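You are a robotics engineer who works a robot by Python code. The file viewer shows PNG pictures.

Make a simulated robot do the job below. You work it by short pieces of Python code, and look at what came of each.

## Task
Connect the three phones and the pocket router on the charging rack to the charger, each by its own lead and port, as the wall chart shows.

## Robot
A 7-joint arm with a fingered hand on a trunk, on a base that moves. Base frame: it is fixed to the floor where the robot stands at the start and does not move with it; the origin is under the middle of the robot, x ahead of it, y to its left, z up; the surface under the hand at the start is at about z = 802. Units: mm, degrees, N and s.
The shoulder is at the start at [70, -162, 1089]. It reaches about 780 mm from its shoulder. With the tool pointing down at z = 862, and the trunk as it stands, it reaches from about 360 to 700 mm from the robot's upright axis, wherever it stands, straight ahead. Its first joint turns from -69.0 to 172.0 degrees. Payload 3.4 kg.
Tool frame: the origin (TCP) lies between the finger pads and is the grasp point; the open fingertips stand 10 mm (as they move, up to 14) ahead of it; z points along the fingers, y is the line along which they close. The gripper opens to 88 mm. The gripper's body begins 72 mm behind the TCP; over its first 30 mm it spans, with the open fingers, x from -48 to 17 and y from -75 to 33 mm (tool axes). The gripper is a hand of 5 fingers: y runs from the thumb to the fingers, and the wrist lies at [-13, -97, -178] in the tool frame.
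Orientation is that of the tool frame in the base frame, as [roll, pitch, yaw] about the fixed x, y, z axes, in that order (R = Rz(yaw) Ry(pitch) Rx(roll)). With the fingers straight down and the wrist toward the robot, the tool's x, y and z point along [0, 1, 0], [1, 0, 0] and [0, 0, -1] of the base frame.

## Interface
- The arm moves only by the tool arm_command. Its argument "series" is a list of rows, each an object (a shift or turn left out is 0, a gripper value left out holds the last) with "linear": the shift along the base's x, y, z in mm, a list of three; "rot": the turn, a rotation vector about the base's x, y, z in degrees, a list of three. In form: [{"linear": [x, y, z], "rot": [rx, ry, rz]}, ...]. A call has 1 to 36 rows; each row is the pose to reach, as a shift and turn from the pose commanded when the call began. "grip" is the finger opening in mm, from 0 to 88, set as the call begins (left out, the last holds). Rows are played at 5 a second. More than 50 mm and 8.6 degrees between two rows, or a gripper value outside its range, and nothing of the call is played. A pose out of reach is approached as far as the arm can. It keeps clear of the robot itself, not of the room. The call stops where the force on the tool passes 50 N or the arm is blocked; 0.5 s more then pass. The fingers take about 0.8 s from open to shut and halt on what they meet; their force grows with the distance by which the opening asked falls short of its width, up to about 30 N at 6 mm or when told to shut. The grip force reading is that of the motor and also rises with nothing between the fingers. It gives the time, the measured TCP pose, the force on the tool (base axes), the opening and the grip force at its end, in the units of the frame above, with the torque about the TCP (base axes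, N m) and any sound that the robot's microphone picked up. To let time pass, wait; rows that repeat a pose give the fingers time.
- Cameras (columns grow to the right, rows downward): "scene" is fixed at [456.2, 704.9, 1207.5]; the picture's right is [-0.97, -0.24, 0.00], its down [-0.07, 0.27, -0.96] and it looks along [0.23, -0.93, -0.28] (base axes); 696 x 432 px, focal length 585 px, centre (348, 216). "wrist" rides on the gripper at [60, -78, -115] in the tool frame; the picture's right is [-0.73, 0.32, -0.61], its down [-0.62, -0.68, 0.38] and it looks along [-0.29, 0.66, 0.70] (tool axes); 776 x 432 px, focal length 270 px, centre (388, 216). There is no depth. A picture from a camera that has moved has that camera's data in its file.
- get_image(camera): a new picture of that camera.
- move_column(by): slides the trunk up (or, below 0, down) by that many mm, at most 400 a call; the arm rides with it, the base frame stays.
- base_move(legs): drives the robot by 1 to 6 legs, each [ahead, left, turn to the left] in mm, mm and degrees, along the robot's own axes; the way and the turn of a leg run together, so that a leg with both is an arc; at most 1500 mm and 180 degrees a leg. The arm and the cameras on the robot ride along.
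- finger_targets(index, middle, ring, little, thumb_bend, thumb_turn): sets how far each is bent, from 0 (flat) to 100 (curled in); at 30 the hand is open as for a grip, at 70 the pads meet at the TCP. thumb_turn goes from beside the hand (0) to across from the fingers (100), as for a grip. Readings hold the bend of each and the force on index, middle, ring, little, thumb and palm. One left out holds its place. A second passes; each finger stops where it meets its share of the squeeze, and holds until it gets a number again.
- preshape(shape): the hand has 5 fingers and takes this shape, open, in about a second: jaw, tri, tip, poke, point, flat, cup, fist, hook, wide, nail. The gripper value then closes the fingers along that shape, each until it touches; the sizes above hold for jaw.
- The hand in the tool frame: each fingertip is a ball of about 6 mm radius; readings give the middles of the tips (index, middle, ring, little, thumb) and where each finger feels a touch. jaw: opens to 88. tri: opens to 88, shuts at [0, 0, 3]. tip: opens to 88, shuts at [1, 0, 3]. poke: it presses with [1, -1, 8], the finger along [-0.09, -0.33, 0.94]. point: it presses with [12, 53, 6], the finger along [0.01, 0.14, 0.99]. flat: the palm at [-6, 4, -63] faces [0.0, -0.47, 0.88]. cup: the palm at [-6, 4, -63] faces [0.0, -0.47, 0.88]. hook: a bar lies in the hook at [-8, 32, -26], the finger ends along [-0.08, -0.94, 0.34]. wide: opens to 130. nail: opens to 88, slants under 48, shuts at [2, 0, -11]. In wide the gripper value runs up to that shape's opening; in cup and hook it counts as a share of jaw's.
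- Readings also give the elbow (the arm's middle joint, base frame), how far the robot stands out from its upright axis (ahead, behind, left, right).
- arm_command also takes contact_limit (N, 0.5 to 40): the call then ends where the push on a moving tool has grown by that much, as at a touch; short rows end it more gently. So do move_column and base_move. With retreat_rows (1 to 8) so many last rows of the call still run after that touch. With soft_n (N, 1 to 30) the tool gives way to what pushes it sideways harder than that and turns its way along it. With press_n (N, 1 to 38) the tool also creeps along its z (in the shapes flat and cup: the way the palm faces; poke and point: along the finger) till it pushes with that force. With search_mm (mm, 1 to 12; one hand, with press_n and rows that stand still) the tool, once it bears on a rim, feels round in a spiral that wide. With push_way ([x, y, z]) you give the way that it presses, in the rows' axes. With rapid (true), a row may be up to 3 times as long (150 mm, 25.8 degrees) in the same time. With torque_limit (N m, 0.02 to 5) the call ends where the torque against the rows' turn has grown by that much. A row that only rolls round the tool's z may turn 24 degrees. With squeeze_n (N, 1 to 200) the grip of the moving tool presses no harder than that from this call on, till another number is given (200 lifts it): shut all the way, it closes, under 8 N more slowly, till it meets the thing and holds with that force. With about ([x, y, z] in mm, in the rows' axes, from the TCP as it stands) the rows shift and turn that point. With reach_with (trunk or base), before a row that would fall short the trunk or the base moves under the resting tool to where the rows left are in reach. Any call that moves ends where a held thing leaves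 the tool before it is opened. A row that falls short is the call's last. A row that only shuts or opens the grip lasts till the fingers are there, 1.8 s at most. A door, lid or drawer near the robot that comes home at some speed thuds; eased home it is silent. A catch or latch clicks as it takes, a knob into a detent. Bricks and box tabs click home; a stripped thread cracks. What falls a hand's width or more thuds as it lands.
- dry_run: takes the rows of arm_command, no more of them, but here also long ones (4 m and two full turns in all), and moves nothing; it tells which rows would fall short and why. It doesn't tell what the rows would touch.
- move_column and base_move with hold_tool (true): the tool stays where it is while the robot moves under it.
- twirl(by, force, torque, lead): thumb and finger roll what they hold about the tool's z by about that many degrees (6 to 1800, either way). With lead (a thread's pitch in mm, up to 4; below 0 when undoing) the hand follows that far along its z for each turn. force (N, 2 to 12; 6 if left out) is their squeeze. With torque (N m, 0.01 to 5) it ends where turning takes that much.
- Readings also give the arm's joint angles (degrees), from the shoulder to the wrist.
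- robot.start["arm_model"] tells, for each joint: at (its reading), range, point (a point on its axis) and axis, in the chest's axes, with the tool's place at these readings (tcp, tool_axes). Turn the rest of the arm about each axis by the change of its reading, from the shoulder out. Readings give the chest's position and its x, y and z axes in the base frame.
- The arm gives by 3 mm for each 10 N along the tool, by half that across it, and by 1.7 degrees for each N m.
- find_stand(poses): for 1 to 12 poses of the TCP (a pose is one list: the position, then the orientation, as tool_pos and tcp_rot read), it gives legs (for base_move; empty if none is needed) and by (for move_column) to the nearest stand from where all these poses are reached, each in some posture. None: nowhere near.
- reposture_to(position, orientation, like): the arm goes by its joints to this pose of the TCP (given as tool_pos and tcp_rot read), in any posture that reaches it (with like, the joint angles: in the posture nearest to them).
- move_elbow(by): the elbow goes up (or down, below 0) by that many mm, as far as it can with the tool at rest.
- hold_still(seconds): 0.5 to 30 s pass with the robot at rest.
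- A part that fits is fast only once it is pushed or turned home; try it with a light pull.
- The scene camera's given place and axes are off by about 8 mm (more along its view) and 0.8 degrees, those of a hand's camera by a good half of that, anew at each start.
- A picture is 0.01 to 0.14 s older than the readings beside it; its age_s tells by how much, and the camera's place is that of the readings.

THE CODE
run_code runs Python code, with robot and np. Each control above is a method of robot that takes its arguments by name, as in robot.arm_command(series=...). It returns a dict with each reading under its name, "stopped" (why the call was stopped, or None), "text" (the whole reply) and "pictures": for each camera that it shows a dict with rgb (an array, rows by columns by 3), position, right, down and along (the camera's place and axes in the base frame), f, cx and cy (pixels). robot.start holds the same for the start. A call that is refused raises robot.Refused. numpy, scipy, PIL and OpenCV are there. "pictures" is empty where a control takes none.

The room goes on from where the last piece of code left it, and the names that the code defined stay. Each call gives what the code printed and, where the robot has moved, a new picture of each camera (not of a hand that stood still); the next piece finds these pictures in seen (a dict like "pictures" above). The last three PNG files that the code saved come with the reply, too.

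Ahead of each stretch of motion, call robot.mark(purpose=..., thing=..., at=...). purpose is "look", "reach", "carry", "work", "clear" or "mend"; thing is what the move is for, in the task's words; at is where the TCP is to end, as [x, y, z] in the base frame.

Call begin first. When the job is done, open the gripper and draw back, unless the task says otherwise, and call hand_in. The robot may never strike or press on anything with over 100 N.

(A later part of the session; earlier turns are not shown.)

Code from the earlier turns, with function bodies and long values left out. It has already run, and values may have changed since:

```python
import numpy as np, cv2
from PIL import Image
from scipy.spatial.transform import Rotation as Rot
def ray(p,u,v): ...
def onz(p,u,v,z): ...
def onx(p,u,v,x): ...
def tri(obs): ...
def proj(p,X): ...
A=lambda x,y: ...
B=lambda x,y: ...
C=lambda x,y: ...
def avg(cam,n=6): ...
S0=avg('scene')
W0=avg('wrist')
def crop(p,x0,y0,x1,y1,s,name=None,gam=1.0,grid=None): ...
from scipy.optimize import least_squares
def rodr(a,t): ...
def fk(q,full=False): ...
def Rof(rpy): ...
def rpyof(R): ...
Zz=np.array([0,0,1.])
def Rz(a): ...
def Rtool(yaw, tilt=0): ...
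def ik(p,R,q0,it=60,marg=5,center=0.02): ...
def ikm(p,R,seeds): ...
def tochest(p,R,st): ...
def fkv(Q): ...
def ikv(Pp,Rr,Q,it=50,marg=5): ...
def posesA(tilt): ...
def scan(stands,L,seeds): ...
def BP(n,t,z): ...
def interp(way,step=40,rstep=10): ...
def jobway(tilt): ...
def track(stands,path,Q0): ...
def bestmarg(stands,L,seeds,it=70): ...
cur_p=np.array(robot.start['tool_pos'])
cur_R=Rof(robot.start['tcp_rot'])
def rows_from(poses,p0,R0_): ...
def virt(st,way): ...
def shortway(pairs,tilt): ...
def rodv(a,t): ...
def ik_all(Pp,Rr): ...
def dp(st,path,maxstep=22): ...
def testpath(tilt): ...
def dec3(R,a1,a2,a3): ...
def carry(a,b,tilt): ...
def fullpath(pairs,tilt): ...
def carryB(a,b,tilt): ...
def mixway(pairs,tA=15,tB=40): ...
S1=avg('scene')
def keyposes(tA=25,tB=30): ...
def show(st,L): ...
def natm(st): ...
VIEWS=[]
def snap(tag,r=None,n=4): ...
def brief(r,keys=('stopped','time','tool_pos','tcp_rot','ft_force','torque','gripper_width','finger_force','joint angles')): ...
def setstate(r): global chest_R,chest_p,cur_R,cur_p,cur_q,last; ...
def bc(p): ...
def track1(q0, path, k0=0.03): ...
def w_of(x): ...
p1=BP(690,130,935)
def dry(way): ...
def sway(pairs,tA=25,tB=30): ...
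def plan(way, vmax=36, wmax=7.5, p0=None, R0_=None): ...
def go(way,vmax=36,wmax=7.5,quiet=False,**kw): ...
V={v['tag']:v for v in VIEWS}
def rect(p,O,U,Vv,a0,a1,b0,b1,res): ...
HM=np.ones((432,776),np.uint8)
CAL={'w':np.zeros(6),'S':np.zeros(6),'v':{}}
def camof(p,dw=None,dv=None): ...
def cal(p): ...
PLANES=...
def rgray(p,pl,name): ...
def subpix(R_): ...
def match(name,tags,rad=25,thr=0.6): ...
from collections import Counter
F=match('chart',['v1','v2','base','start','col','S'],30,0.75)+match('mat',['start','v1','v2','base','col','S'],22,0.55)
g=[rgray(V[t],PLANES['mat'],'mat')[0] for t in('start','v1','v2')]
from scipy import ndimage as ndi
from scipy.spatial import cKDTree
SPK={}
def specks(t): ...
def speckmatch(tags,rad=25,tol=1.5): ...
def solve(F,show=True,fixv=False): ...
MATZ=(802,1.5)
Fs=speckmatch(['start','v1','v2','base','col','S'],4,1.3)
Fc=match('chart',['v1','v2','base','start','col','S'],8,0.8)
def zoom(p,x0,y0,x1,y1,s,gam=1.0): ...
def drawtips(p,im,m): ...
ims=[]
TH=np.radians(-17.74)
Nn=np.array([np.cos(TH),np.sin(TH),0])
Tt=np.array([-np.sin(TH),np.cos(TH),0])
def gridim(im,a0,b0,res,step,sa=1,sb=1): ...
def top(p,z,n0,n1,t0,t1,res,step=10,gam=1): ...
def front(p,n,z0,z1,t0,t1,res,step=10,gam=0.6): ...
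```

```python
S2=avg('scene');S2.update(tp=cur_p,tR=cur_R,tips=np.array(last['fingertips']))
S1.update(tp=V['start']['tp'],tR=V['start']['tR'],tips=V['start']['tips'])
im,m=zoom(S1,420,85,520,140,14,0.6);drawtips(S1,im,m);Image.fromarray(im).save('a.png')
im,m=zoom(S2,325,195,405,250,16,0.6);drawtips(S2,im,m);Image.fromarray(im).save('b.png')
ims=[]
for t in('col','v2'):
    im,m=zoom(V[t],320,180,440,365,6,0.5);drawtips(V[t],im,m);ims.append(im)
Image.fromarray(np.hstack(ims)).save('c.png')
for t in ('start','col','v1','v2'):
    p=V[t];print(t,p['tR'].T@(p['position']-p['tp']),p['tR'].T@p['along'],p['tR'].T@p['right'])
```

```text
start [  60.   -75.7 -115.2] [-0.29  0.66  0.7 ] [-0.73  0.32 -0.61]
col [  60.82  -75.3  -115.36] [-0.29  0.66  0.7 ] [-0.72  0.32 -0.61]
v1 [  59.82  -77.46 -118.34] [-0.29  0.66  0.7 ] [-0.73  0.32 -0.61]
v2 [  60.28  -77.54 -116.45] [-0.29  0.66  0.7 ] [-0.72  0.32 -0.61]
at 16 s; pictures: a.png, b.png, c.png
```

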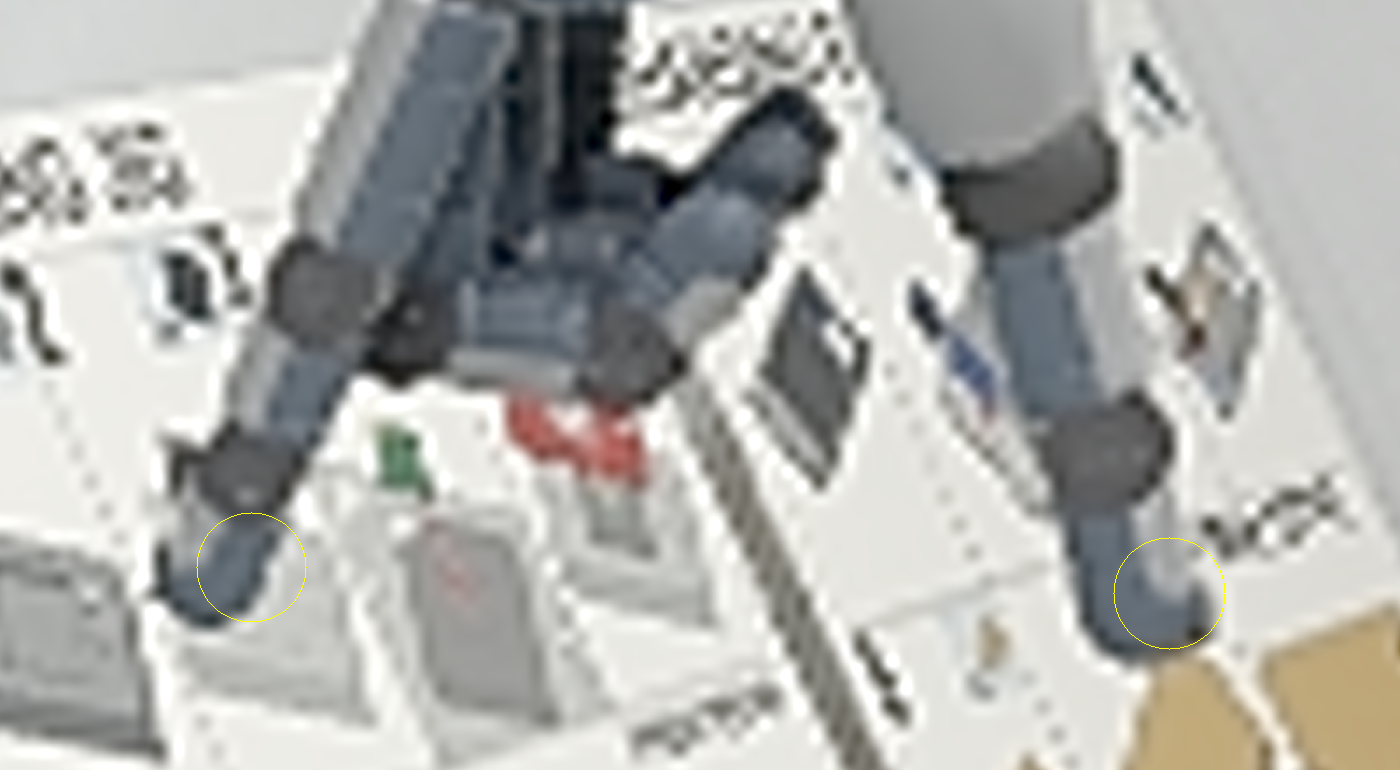

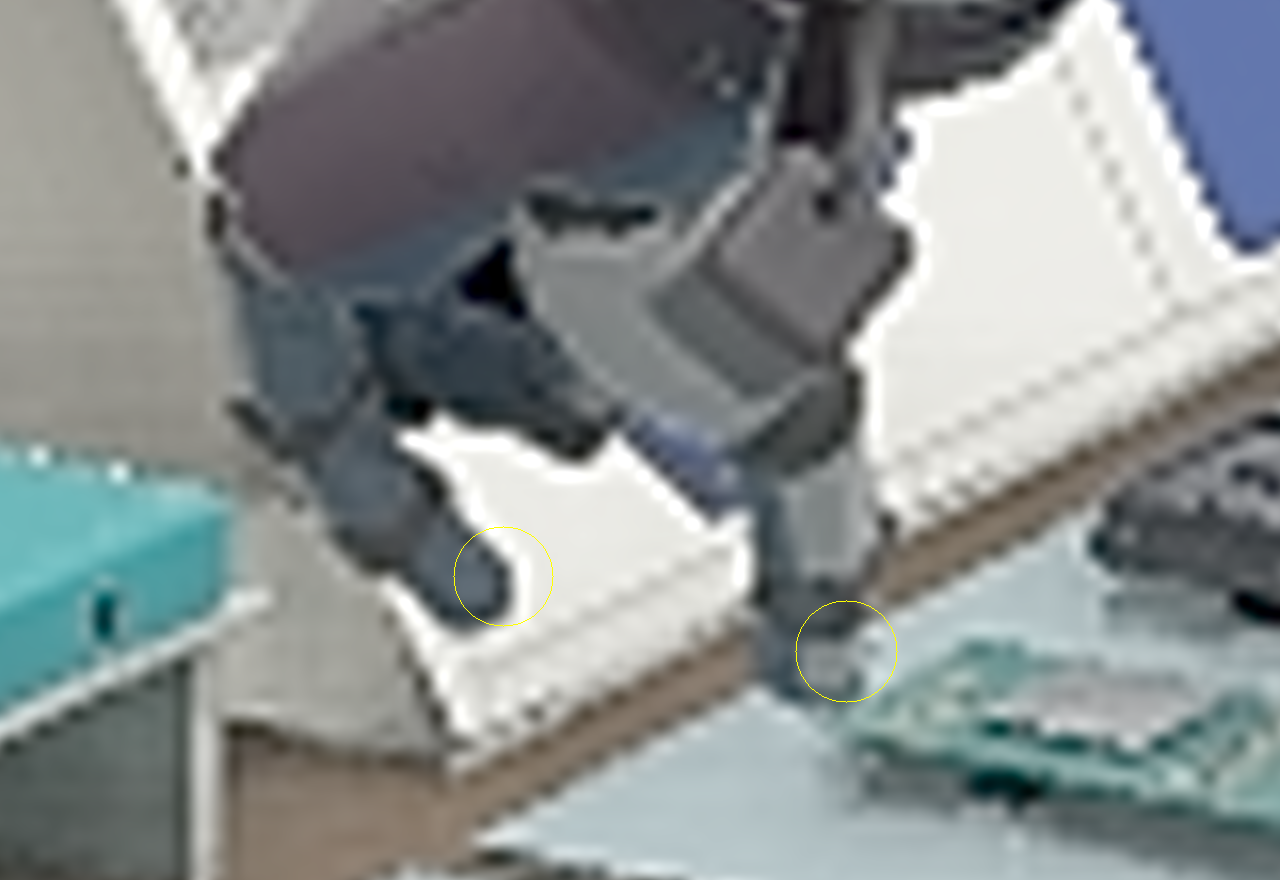

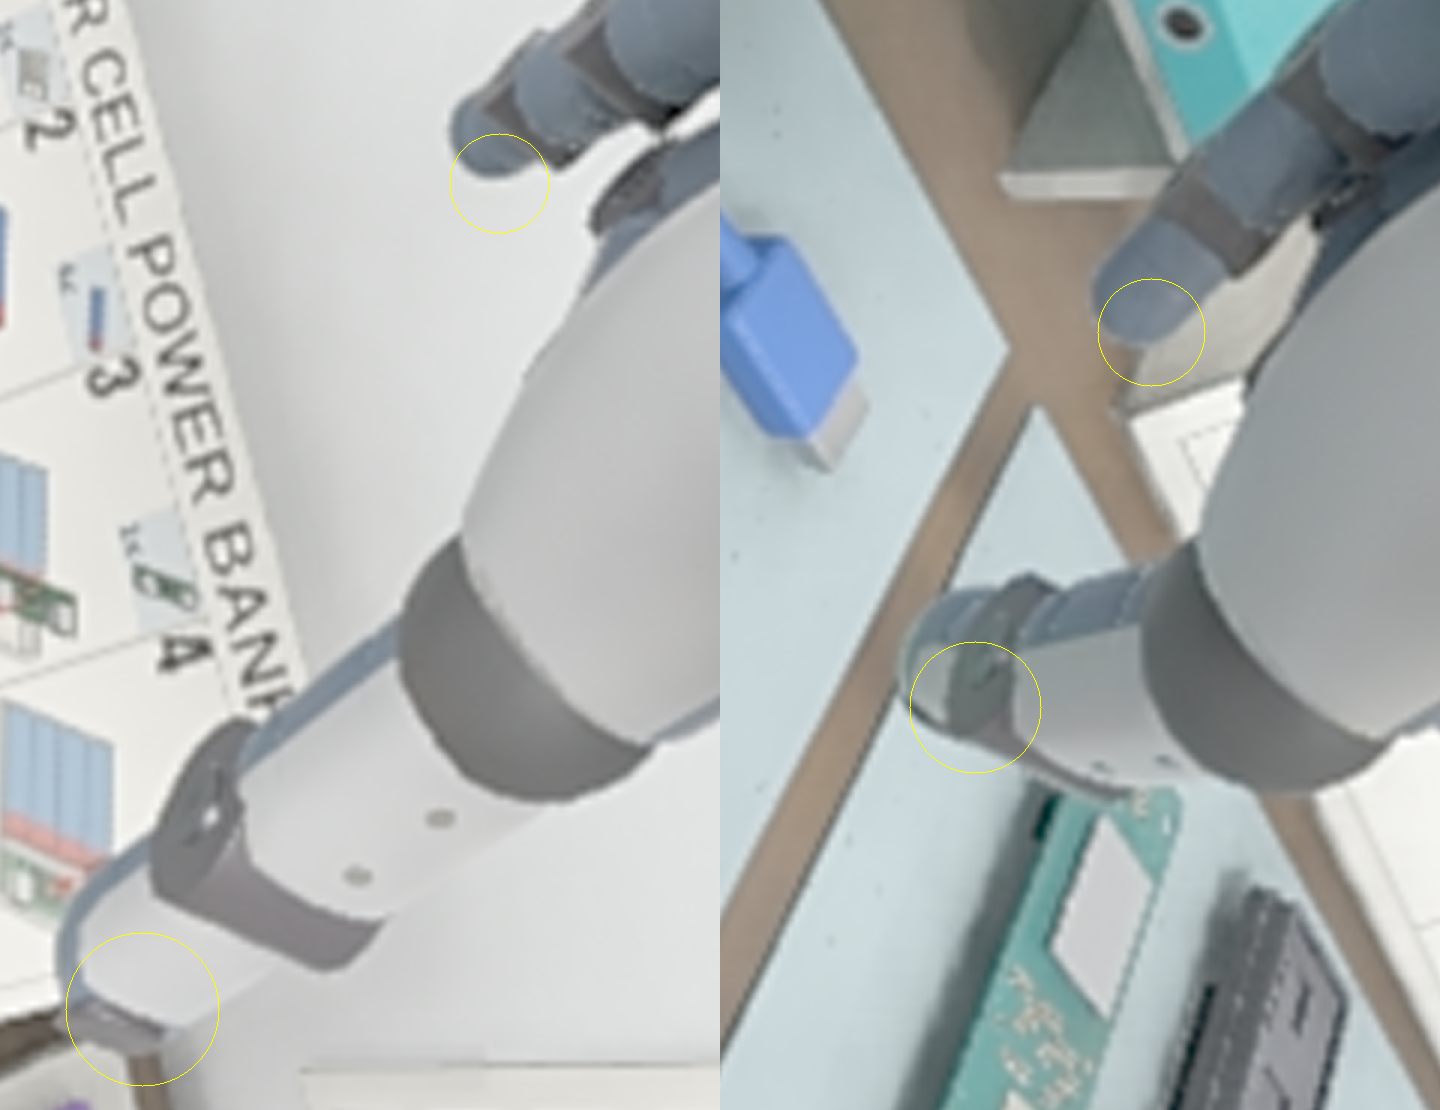

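```python
def Rcam(p):
    Rc=np.array([p['right'],p['down'],p['along']],float).T;u_,s_,v_=np.linalg.svd(Rc);return u_@v_
Ms=Rot.from_matrix([V[t]['tR'].T@Rcam(V[t]) for t in('start','base','col','v1','v2')]);Mm=Ms.mean();MNT=Mm.as_matrix();print(MNT.T.round(4),np.degrees((Ms*Mm.inv()).as_rotvec()))
CPOS=np.array([60,-78,-115.])
def toolof(p):
    R=Rcam(p)@MNT.T;return np.array(p['position'])-R@CPOS,R
for t in('start','base','col','v1','v2'):print(t,toolof(V[t])[0],toolof(V[t])[0]-V[t]['tp'])
print('cmd v1',p1,'W0',toolof(W0)[0])
TIPW=[((0.4,48.9,2.0),(403,201.7),.8),((-0.4,23.1,2.8),(390.6,228.9),.8),((0.7,-24.6,2.6),(362,290.2),1.),((0.5,-49.2,0.9),(343.3,341.3),1.5)]
TIPS=[('start',(0.4,48.9,2.0),(434.8,126.3)),('start',(0.5,-49.2,0.9),(502,127.9)),('v2',(-0.4,23.1,2.8),(354.1,231.4)),('v2',(0.7,-24.6,2.6),(375.6,235.9))]
def tipres(w,s):
    Rc=MNT@Rot.from_rotvec(np.radians(w[3:])).as_matrix();o=CPOS+MNT@w[:3];out=[]
    for X,uv,sg in TIPW:
        q=Rc.T@(np.array(X)-o);out+=list((q[:2]/q[2]*269.7+[388,216]-uv)/sg)
    o,Rc=camof(S0,s)
    for t,X,uv in TIPS:
        tp,tR=toolof(V[t]);q=Rc.T@(tp+tR@np.array(X)-o);out+=list((q[:2]/q[2]*584.7+[348,216]-uv)/0.7)
    return np.array(out)
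import inspect
def solve(F,show=True):
    tags=sorted({t for f in F for t in f['ob']});wt=[t for t in tags if V[t]['f']<400]
    fi=np.array([i for i,f in enumerate(F) for t in f['ob']]);ti=np.array([tags.index(t) for f in F for t in f['ob']]);uv=np.array([f['ob'][t] for f in F for t in f['ob']],float)
    kind=np.array([{'mat':0,'chart':1,None:2}[f['plane']] for f in F]);sig=np.array([F[i].get('sig',0.4) for i in fi])
    fs=np.array([V[t]['f'] for t in tags]);cs=np.array([[V[t]['cx'],V[t]['cy']] for t in tags]);dc=np.c_[(uv-cs[ti])/fs[ti,None],np.ones(len(ti))];X0=np.array([f['X'] for f in F])[fi]
    unpack=lambda x:(x[:6],x[6:12],x[12],x[13:15],x[15:].reshape(-1,6))
    def core(x):
        w,s,zm,ch,vv=unpack(x);cams=[camof(V[t],w,vv[wt.index(t)]) if t in wt else camof(V[t],s) for t in tags]
        O=np.array([c[0] for c in cams])[ti];Rc=np.array([c[1] for c in cams])[ti];d=np.einsum('nij,nj->ni',Rc,dc);d/=np.linalg.norm(d,axis=1)[:,None]
        wg=(fs[ti]/np.linalg.norm(X0-O,axis=1)/sig)**2
        M=(np.eye(3)-d[:,:,None]*d[:,None,:])*wg[:,None,None];A_=np.zeros((len(F),3,3));b=np.zeros((len(F),3));np.add.at(A_,fi,M);np.add.at(b,fi,np.einsum('nij,nj->ni',M,O))
        nc=Rz(ch[1])@Nn
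        for k,(nv,dv) in enumerate([(Zz,zm),(nc,ch[0])]):A_[kind==k]+=1e3*np.outer(nv,nv);b[kind==k]+=1e3*nv*dv
        X=np.linalg.solve(A_,b[...,None])[...,0];q=np.einsum('nji,nj->ni',Rc,X[fi]-O)
        return (q[:,:2]/q[:,2:]-dc[:,:2])*fs[ti,None],X
    sv=np.tile([SVP[0]]*3+[SVP[1]]*3,(len(wt),1))
    def fun(x):
        e=core(x)[0]/sig[:,None];n2=(e**2).sum(1);e=e*np.sqrt(np.log1p(n2/4)*4/(n2+1e-9))[:,None]
        w,s,zm,ch,vv=unpack(x)
        return np.r_[e.ravel(),w/[4,4,8,.45,.45,.45],s/[6,6,10,.8,.8,.8],(zm-MATZ[0])/MATZ[1],(vv/sv).ravel(),tipres(w,s)]
    x0=np.r_[CAL['w'],CAL['S'],CAL['mat'],CAL['chart'],np.concatenate([CAL['v'].get(t,np.zeros(6)) for t in wt])]
    s_=least_squares(fun,x0,x_scale='jac',max_nfev=40);w,s,zm,ch,vv=unpack(s_.x);sd_=np.sqrt(np.diag(np.linalg.inv(s_.jac.T@s_.jac)))
    CAL.update(w=w,S=s,mat=np.array([zm]),chart=ch);CAL['v'].update(dict(zip(wt,vv)));e,X=core(s_.x)
    for f,x in zip(F,X):f['X']=x
    PLANES['chart'].update(O=Rz(ch[1])@Nn*ch[0],U=-Rz(ch[1])@Tt);PLANES['mat']['O']=BP(0,0,zm)
    if show:
        print('w',w,sd_[:6]);print('S',s,sd_[6:12]);print('mat',round(zm,2),sd_[12].round(2),'chart',ch);print('tips',tipres(w,s).round(1))
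        for i,t in enumerate(tags):print(' ',t,(ti==i).sum(),np.median(np.linalg.norm(e[ti==i],axis=1)).round(2),CAL['v'].get(t))
    return e,fi,ti,tags
SVP=(0.4,0.06);MATZ=(802,2.0)
_=solve(Fs+Fc)
```

```text
[[-0.73  0.32 -0.61]
 [-0.62 -0.68  0.38]
 [-0.29  0.66  0.7 ]] [[ 0.08  0.04  0.14]
 [-0.05 -0.05 -0.04]
 [-0.02 -0.03 -0.04]
 [-0.05  0.13 -0.04]
 [ 0.05 -0.09 -0.01]]
start [ 507.49 -209.92 1088.85] [ 1.99 -0.12  0.05]
base [ 868.    228.09 1088.67] [1.8  0.79 0.47]
col [ 868.13  226.88 1407.82] [2.13 1.98 0.42]
v1 [696.1  -93.03 936.26] [1.2  1.47 2.76]
v2 [ 690.42 -319.33  867.93] [0.62 0.67 1.23]
cmd v1 [695.59 -95.66 935.  ] W0 [ 507.74 -210.32 1088.93]
w [  2.99   4.24 -11.58  -0.23  -0.1   -0.23] [0.29 0.29 0.49 0.05 0.05 0.04]
S [-4.02 -3.9   5.68 -0.18 -0.46 -0.49] [0.94 0.71 0.73 0.04 0.06 0.03]
mat 802.37 0.46 chart [1052.43   -0.15]
tips [-0.3  1.6  1.   1.1 -0.   1.3  0.5 -3.8  1.  -0.6 -1.2 -0.3  0.9 -0.6  0.9 -0.3]
  S 289 0.05 None
  base 68 0.12 [-0.36 -0.21  0.15 -0.03  0.03 -0.01]
  col 135 0.09 [ 0.03  0.04  0.17  0.   -0.02 -0.03]
  start 290 0.1 [-0.56  0.49  0.19 -0.01 -0.02  0.11]
  v1 188 0.1 [ 0.62 -0.93 -0.12  0.01 -0.01 -0.04]
  v2 42 0.14 [ 0.1   0.52 -0.2   0.03 -0.03  0.01]
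at 16 s; pictures: none, as the robot has not moved
```

```python
def boxpts(c,R,x0,x1,w,h): return np.array([c+R@np.array([x,y,z]) for x in(x0,x1) for y in(-w/2,w/2) for z in(-h/2,h/2)])
EDG=[(0,1),(0,2),(1,3),(2,3),(4,5),(4,6),(5,7),(6,7),(0,4),(1,5),(2,6),(3,7)]
DIM={'A':dict(L=24,W=16,H=8,l=8,w=12,h=4.5),'M':dict(L=24,W=11.5,H=7,l=5.5,w=7.5,h=2.5),'B':dict(L=24,W=10,H=9,l=8,w=4,h=4)}
def drawplug(p,im,m,c,R,d,col=(255,255,0)):
    cc=cal(p)
    for B_ in(boxpts(c,R,-d['L']/2,d['L']/2,d['W'],d['H']),boxpts(c,R,d['L']/2,d['L']/2+d['l'],d['w'],d['h'])):
        u=[m(proj(cc,x)) for x in B_]
        for a,b in EDG:cv2.line(im,u[a],u[b],col,1,cv2.LINE_AA)
def colmask(rgb,col):
    r,g,b=[np.asarray(rgb)[...,i].astype(np.float32) for i in range(3)];s=r+g+b+30
    if col=='blue':x=(b-g)/s/0.13
    if col=='green':x=(g-b)/s/0.12
    if col=='red':x=(r-g)/s/0.16+0.1
    if col=='yellow':x=(g-b)/s/0.2
    return np.clip(x,0,1)
def hullsd(U,pix):
    h=cv2.convexHull(U.astype(np.float32),returnPoints=False)[:,0];Pp=U[h];E=np.roll(Pp,-1,0)-Pp;nrm=np.c_[E[:,1],-E[:,0]];nrm/=np.linalg.norm(nrm,axis=1)[:,None]+1e-9
    if ((Pp.mean(0)-Pp)*nrm).sum()>0:nrm=-nrm
    return ((pix[:,None]-Pp[None])*nrm[None]).sum(2).max(1)
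def rbox(c,R,d,rr=1.0):
    o=[]
    for k in range(3):
        e=np.array([d['L'],d['W'],d['H']])-2*rr*0.7;e[k]+=2*rr*0.7;o.append(boxpts(c,R,-e[0]/2,e[0]/2,e[1],e[2]))
    return np.vstack(o)
def silres(p,col,c,R,d,pix,obs):
    cc=cal(p);sd=hullsd(np.array([proj(cc,x) for x in rbox(c,R,d)]),pix)
    a=np.linspace(0,2*np.pi,10,endpoint=False);ring=lambda x,r:[c+R@np.array([x,r*np.cos(k),r*np.sin(k)]) for k in a]
    sd2=hullsd(np.array([proj(cc,x) for x in ring(-d['L']/2,2.9)+ring(-d['L']/2-10,2.0)]),pix)
    return 1/(1+np.exp(np.clip(np.minimum(sd,sd2)/0.45,-30,30)))-obs
def silpix(p,col,c,R,d,pad=5,excl=None):
    cc=cal(p);U=np.array([proj(cc,x) for x in boxpts(c,R,-d['L']/2-3,d['L']/2,d['W'],d['H'])]);lo=np.floor(U.min(0)-pad).astype(int);hi=np.ceil(U.max(0)+pad).astype(int)
    xs,ys=np.meshgrid(np.arange(max(lo[0],0),min(hi[0],p['rgb'].shape[1])),np.arange(max(lo[1],0),min(hi[1],p['rgb'].shape[0])));pix=np.c_[xs.ravel(),ys.ravel()]
    k=hullsd(U,pix+0.5)<pad
    if excl is not None:k&=excl[pix[:,1],pix[:,0]]==0
    pix=pix[k];return pix+0.5,colmask(p['rgb'],col)[pix[:,1],pix[:,0]]
def fitflat(tags,col,kind,n,t,yaw,dims=False,name='a.png'):
    d=dict(DIM[kind]);x=np.array([n,t,yaw]+([d['L'],d['W'],d['H']] if dims else []),float)
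    def un(x):
        dd=dict(d)
        if dims:dd.update(L=x[3],W=x[4],H=x[5])
        return BP(x[0],x[1],CAL['mat'][0]+dd['H']/2),Rz(x[2]),dd
    for it in range(3):
        D=[silpix(V[g],col,*un(x)) for g in tags]
        x=least_squares(lambda x:np.concatenate([silres(V[g],col,*un(x),*D[i]) for i,g in enumerate(tags)]),x,diff_step=None,x_scale=1.0).x
    ims=[]
    for g in tags:
        u=proj(cal(V[g]),un(x)[0]).round();im,m=zoom(V[g],u[0]-36,u[1]-36,u[0]+36,u[1]+36,9,0.8);drawplug(V[g],im,m,*un(x));ims.append(im)
    Image.fromarray(np.hstack(ims)).save(name);print(col,kind,x);return un(x)
bl=fitflat(['v2'],'blue','A',781,-103,-108,True,'a.png')
gr=fitflat(['v2'],'green','A',736,-89,-108,True,'b.png')
rd=fitflat(['v2','v1'],'red','M',681,-103,-108,True,'c.png')
```

```text
blue A [ 779.64 -104.75 -109.3    24.51   15.84    8.92]
green A [ 734.87  -90.12 -108.04   23.76   15.15    9.27]
red M [ 680.1  -105.29 -108.19   24.41   12.51    7.8 ]
at 16 s; pictures: a.png, b.png, c.png
```

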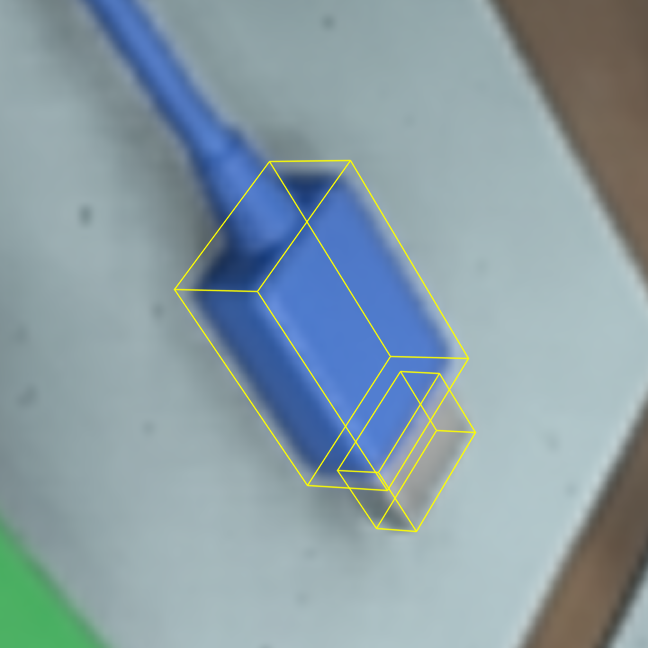

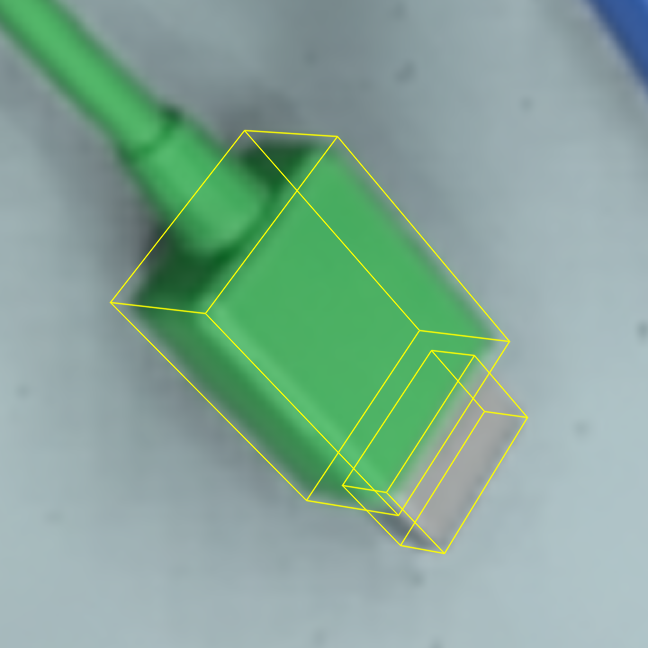

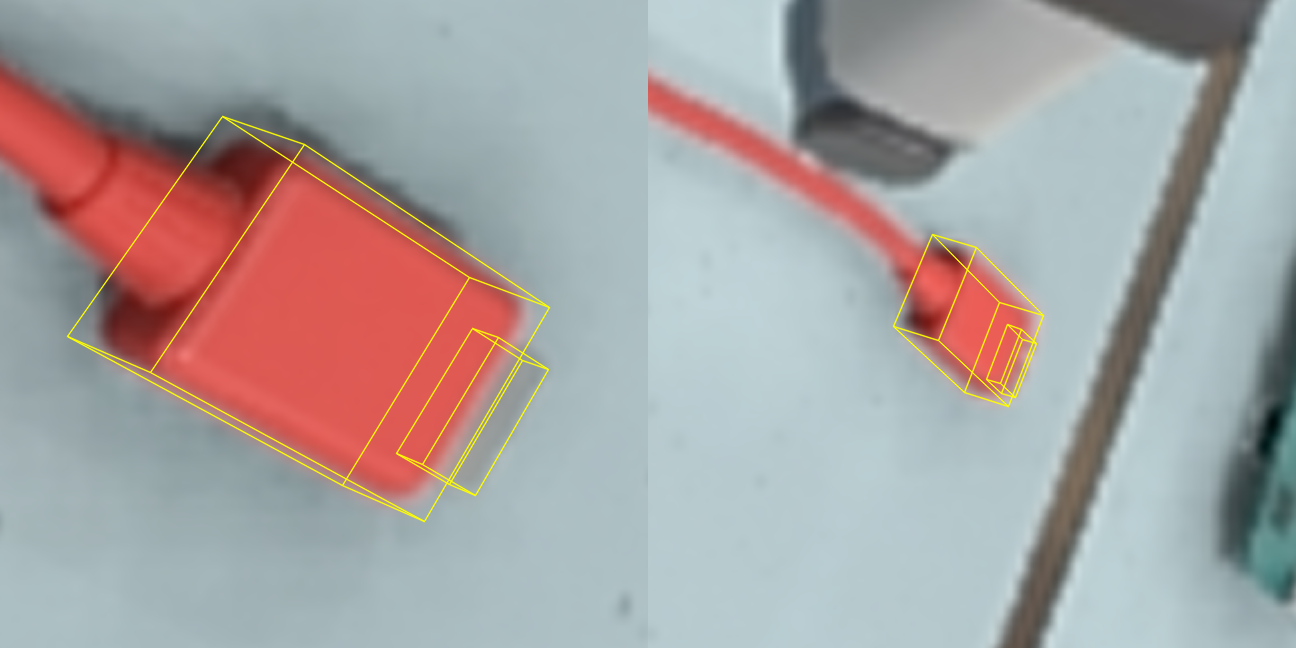

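```python
DIM['A']=dict(L=24,W=15.5,H=8.6,l=8.3,w=12,h=4.5);DIM['M']=dict(L=24.2,W=12.3,H=7.6,l=5.5,w=7,h=2.2)
def toolcal(p):
    o,Rc=camof(p,np.zeros(6));R=Rc@MNT.T;return o-R@CPOS,R
NV=[0]
def look(r=None,tag=None):
    global cur_p,cur_R
    NV[0]+=1;tag=tag or 'w%d'%NV[0];w=snap(tag,r if r is not None else last,3);V[tag]=w
    cur_p,cur_R=toolcal(w);w['tp'],w['tR']=cur_p,cur_R;return tag
def usecal(tag):
    global cur_p,cur_R
    cur_p,cur_R=toolcal(V[tag]);V[tag]['tp'],V[tag]['tR']=cur_p,cur_R
def report(r,tgt=None):
    s='' if tgt is None else 'err %s %s '%(bc(cur_p-tgt[0]).round(1),np.degrees(Rot.from_matrix(cur_R@tgt[1].T).as_rotvec()).round(1))
    print(VIEWS[-1]['tag'],s+'bench',bc(cur_p).round(1),'F',bc(np.array(r['ft_force'])).round(1),'T',bc(np.array(r['torque'])),'w',r['gripper_width'],'ff',r['finger_force'],r['finger forces'],'stop',r['stopped'],'t',r['time'],'q',np.round(r['joint angles']).astype(int))
    known=('time','tool_pos','tcp_rot','ft_force','torque','gripper_width','finger_force','shape','bend','finger forces','joint angles','elbow','trunk','robot x','stands out','chest')
    for l in r['text'].split('\n'):
        if not l.startswith(known):print('   ',l)
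def cmd(rows,tgt=None,**kw):
    r=robot.arm_command(series=rows,**kw);setstate(r);look(r);report(r,tgt);return r
def go(way,vmax=36,wmax=7.5,**kw): return cmd(plan(way,vmax,wmax),way[-1],**kw)
PINCH=np.array([0.2,-0.7,2.8])
def at(pinch,R): return (pinch-R@PINCH,R)
usecal('v2')
yaw=-108.5;ax=Rz(yaw)[:,0];Rg=Rtool(yaw+180,-30)
g=BP(779.6,-104.8,CAL['mat'][0]+6.3)-3*ax
robot.mark(purpose='reach',thing='blue lead',at=[float(x) for x in at(g,Rg)[0]])
r=go([at(g+28*Zz,Rg),at(g+11*Zz,Rg)],vmax=20,grip=30)
t=VIEWS[-1]['tag'];im,m=zoom(V[t],310,200,430,330,8,0.7);drawtips(V[t],im,m);drawplug(V[t],im,m,bl[0],bl[1],DIM['A']);Image.fromarray(im).save('a.png')
```

```text
w1 err [-0.3 -1.3 -1.4] [-0.3 -0.1 -0.2] bench [ 780.1 -101.8  820.8] F [1.2 1.  0. ] T [ 0.01 -0.01  0.  ] w 28.9 ff 0.0 [0.1, 0.0, 0.0, 0.0, 0.0, 0.1] stop None t 17.7 q [-18  36  18  40 -20 -17  49]
    fingertips: [[0.1, 21.2, 3.5], [-7.6, -2.9, -40.8], [-20.9, -5.4, -46.9], [-31.5, -7.5, -51.4], [-0.7, -22.5, 2.6]]
    joints allow a turn about the tool's z of: [40.0, -20.0]
at 18 s; pictures: scene, wrist, a.png
```

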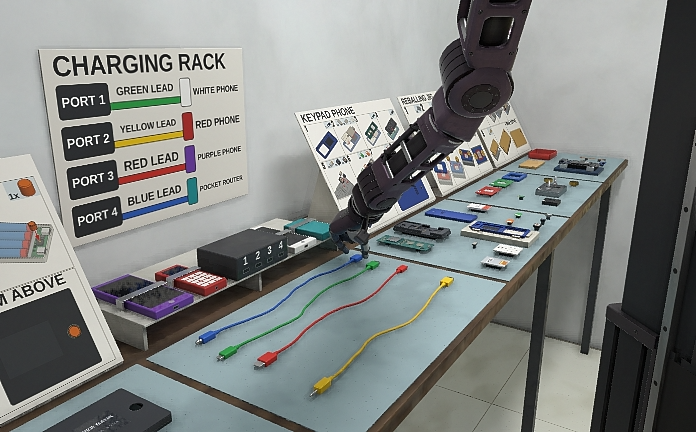

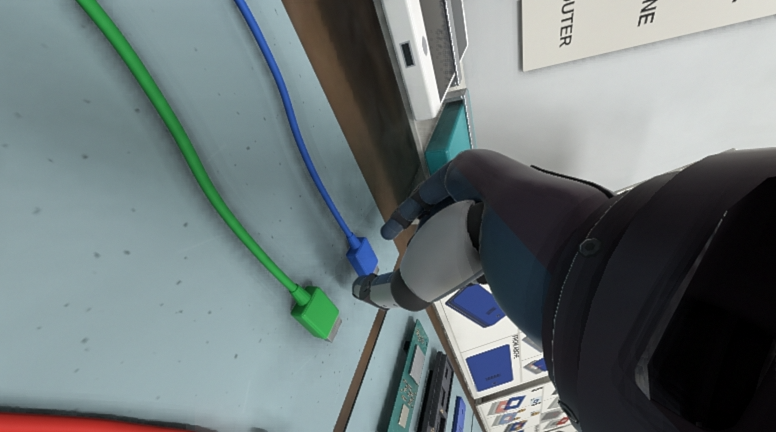

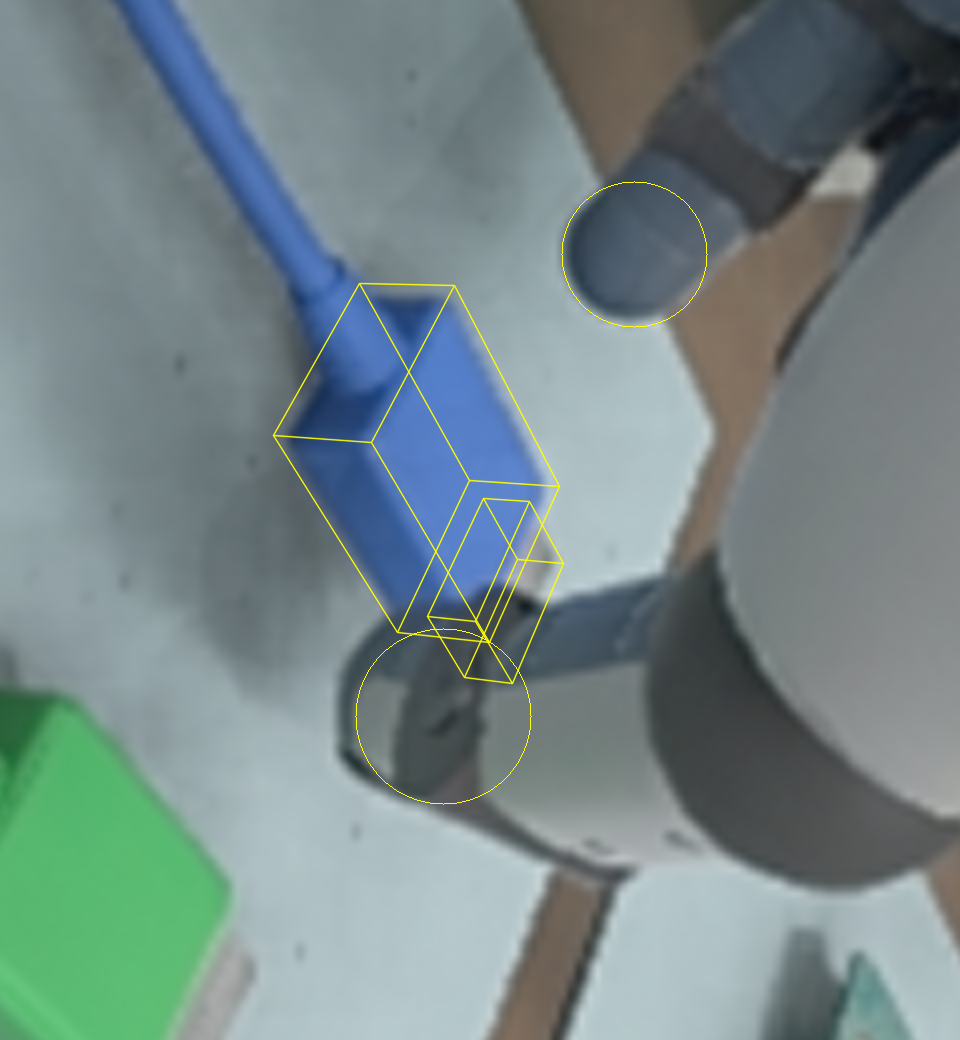

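```python
r=go([at(g-1.0*Zz,Rg)],vmax=4,contact_limit=2.5)
print('pinch height over mat',(cur_p+cur_R@PINCH)[2]-CAL['mat'][0])
```

```text
w2 err [ 0.1 -1.8  2.9] [ 0.4 -0.  -0.1] bench [ 780.5 -102.4  813.1] F [ 0.3 -0.1  1.7] T [0.01 0.01 0.03] w 29.0 ff 0.1 [0.7, 0.0, 0.1, 0.1, 0.7, 0.0] stop stopped in row 5: the force on the tool changed by as much as was asked; the commanded pose now lies on the row's line, as far along as the tool got t 19.3 q [-14  36  19  32 -24 -13  50]
    fingertips: [[0.1, 21.2, 3.5], [-7.6, -2.9, -40.8], [-20.9, -5.4, -46.9], [-31.5, -7.5, -51.4], [-0.7, -22.5, 2.6]]
    touch: [[1.1, 22.5, 9.7], -, -, -, [3.5, -25.3, 10.6]]
    joints allow a turn about the tool's z of: [30.0, -10.0]
    stopped in row 5: the force on the tool changed by as much as was asked; the commanded pose now lies on the row's line, as far along as the tool got
pinch height over mat 8.232356059398512
at 19 s; pictures: scene, wrist
```

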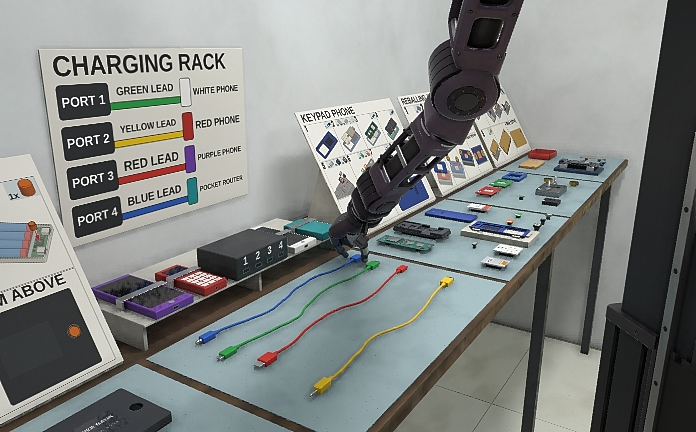

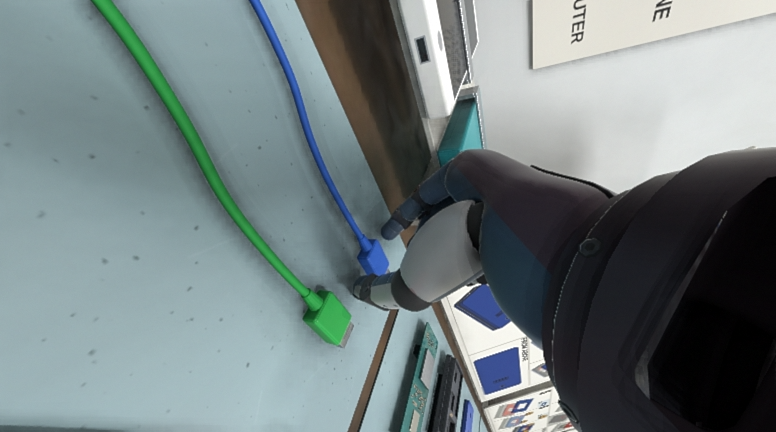

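```python
def refine(tag,refs=('start','v1','v2'),rad=4):
    # pose of one view against the mat's specks, all else held
    Fm=[f for f in speckmatch([tag]+[x for x in refs if x!=tag],rad,1.0) if tag in f['ob']]
    if len(Fm)<6: print('few specks',len(Fm));return
    X=np.array([np.mean([onz(cal(V[t]),*uv,CAL['mat'][0]) for t,uv in f['ob'].items() if t!=tag],0) for f in Fm]);U=np.array([f['ob'][tag] for f in Fm])
    def fun(x):
        o,Rc=camof(V[tag],None,x);q=(X-o)@Rc;e=(q[:,:2]/q[:,2:]*269.7+[388,216]-U)/0.6;n2=(e**2).sum(1);e=e*np.sqrt(np.log1p(n2/4)*4/(n2+1e-9))[:,None]
        return np.r_[e.ravel(),x/([0.8]*3+[0.1]*3)]
    x=least_squares(fun,np.zeros(6)).x;CAL['v'][tag]=x;print(tag,len(Fm),'specks',bc(x[:3]),x[3:])
refine('w1');refine('w2',('start','v1','v2','w1'));usecal('w2');print('pinch height over mat',(cur_p+cur_R@PINCH)[2]-CAL['mat'][0])
Z0={'linear':[0,0,0]}
r=cmd([Z0],grip=0)
t=VIEWS[-1]['tag'];im,m=zoom(V[t],320,200,430,330,8,0.7);drawtips(V[t],im,m);drawplug(V[t],im,m,bl[0],bl[1],DIM['A']);Image.fromarray(im).save('a.png')
```

```text
w1 123 specks [-0.22  0.54  0.66] [0.05 0.06 0.02]
w2 241 specks [ 0.67  1.39 -0.42] [-0.08  0.05 -0.02]
pinch height over mat 7.953513434699744
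w3 bench [ 780.9 -101.9  813.8] F [0.9 0.2 2.5] T [-0.01 -0.04 -0.02] w 9.8 ff 9.6 [3.0, 0.0, 0.1, 0.0, 1.0, 0.0] stop None t 20.1 q [-14  36  19  33 -23 -13  50]
    mean force: [0.1, 0.08, 1.54]
    fingertips: [[0.0, 13.2, 3.8], [-7.6, -2.9, -40.8], [-20.9, -5.4, -46.9], [-31.5, -7.5, -51.4], [-0.3, -12.6, 3.1]]
    touch: [[2.2, 13.9, 9.1], -, -, -, [-0.2, -7.1, 3.0]]
    joints allow a turn about the tool's z of: [30.0, -10.0]
at 20 s; pictures: scene, wrist, a.png
```

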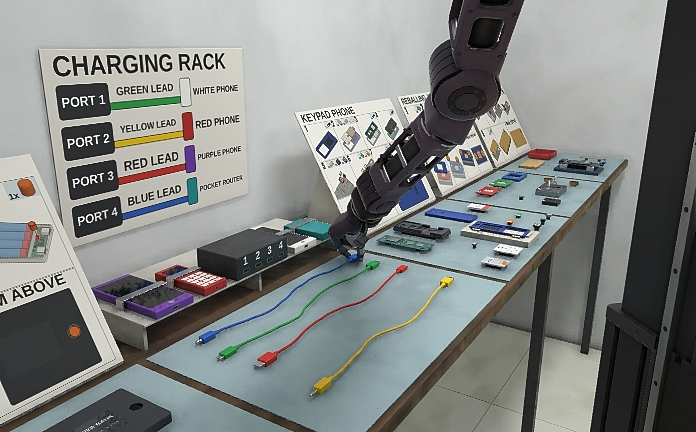

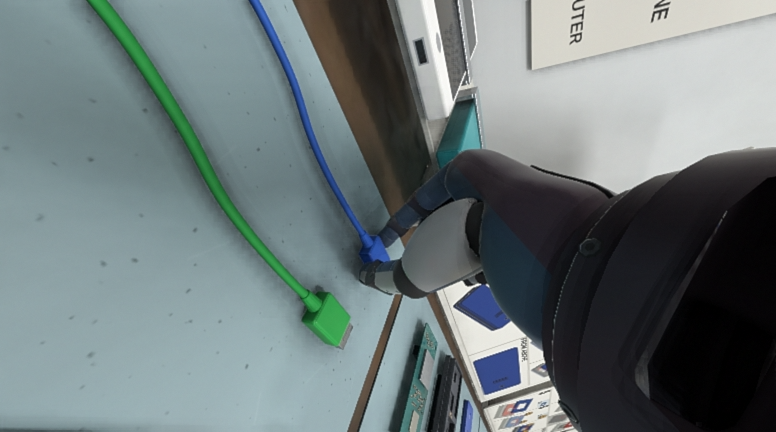

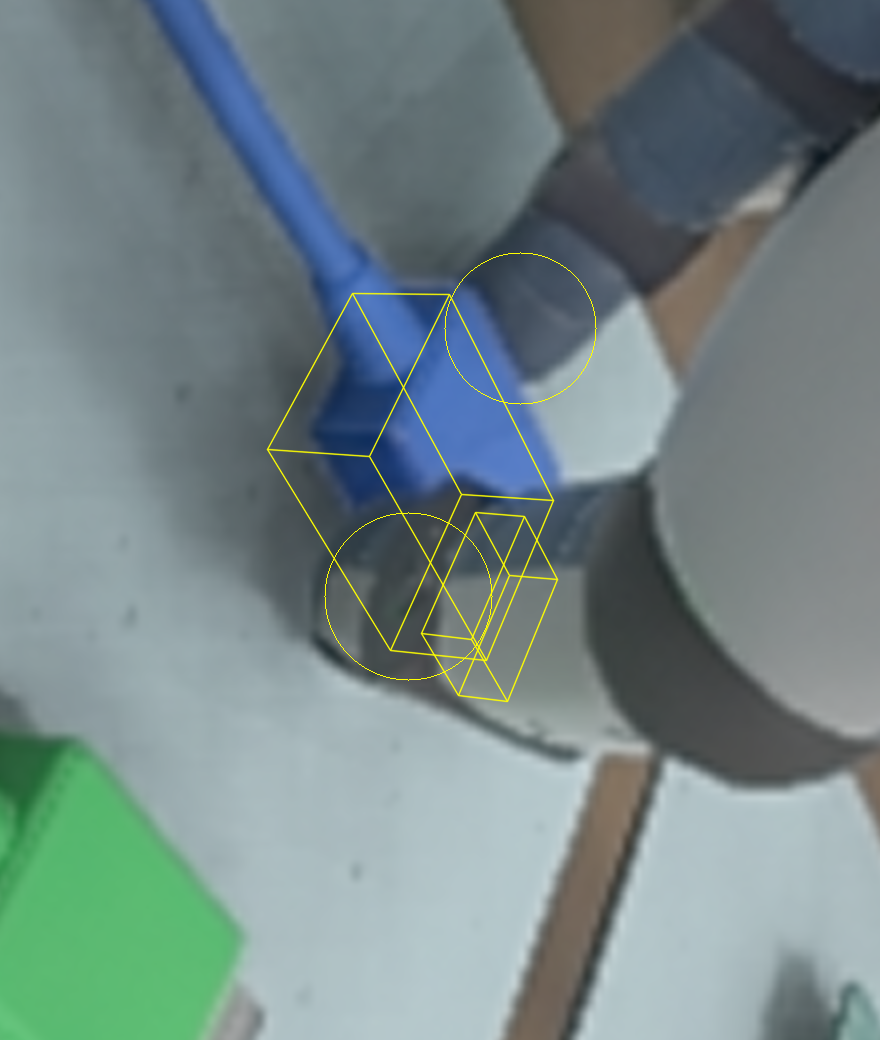

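```python
r=robot.hold_still(seconds=0.6);setstate(r);look(r);report(r)
t=VIEWS[-1]['tag'];refine(t,('w1','w2','v2'));usecal(t)
im,m=zoom(V[t],335,215,415,305,11,0.7);im0=im.copy();drawtips(V[t],im,m);drawplug(V[t],im,m,bl[0],bl[1],DIM['A']);Image.fromarray(np.hstack([im0,im])).save('a.png')
im,m=zoom(V['w2'],335,215,415,305,11,0.7);im0=im.copy();drawtips(V['w2'],im,m);drawplug(V['w2'],im,m,bl[0],bl[1],DIM['A']);Image.fromarray(np.hstack([im0,im])).save('b.png')
```

```text
w4 bench [ 780.2 -101.6  813.4] F [-0.1 -0.1  0.8] T [ 0.   -0.01  0.  ] w 9.2 ff 13.7 [25.5, 0.0, 0.0, 0.1, 24.2, 0.0] stop None t 20.8 q [-14  36  19  33 -23 -13  50]
    mean force: [0.2, -0.22, 1.73]
    fingertips: [[-0.7, 11.1, 3.5], [-6.8, -2.7, -43.8], [-21.3, -5.1, -49.3], [-30.5, -5.9, -53.9], [-0.1, -10.4, 1.7]]
    touch: [[-0.7, 8.3, 3.9], -, -, -, [-0.7, -7.2, 1.7]]
w4 368 specks [ 0.25  0.96 -0.2 ] [0.03 0.01 0.12]
at 21 s; pictures: scene, wrist, a.png, b.png
```

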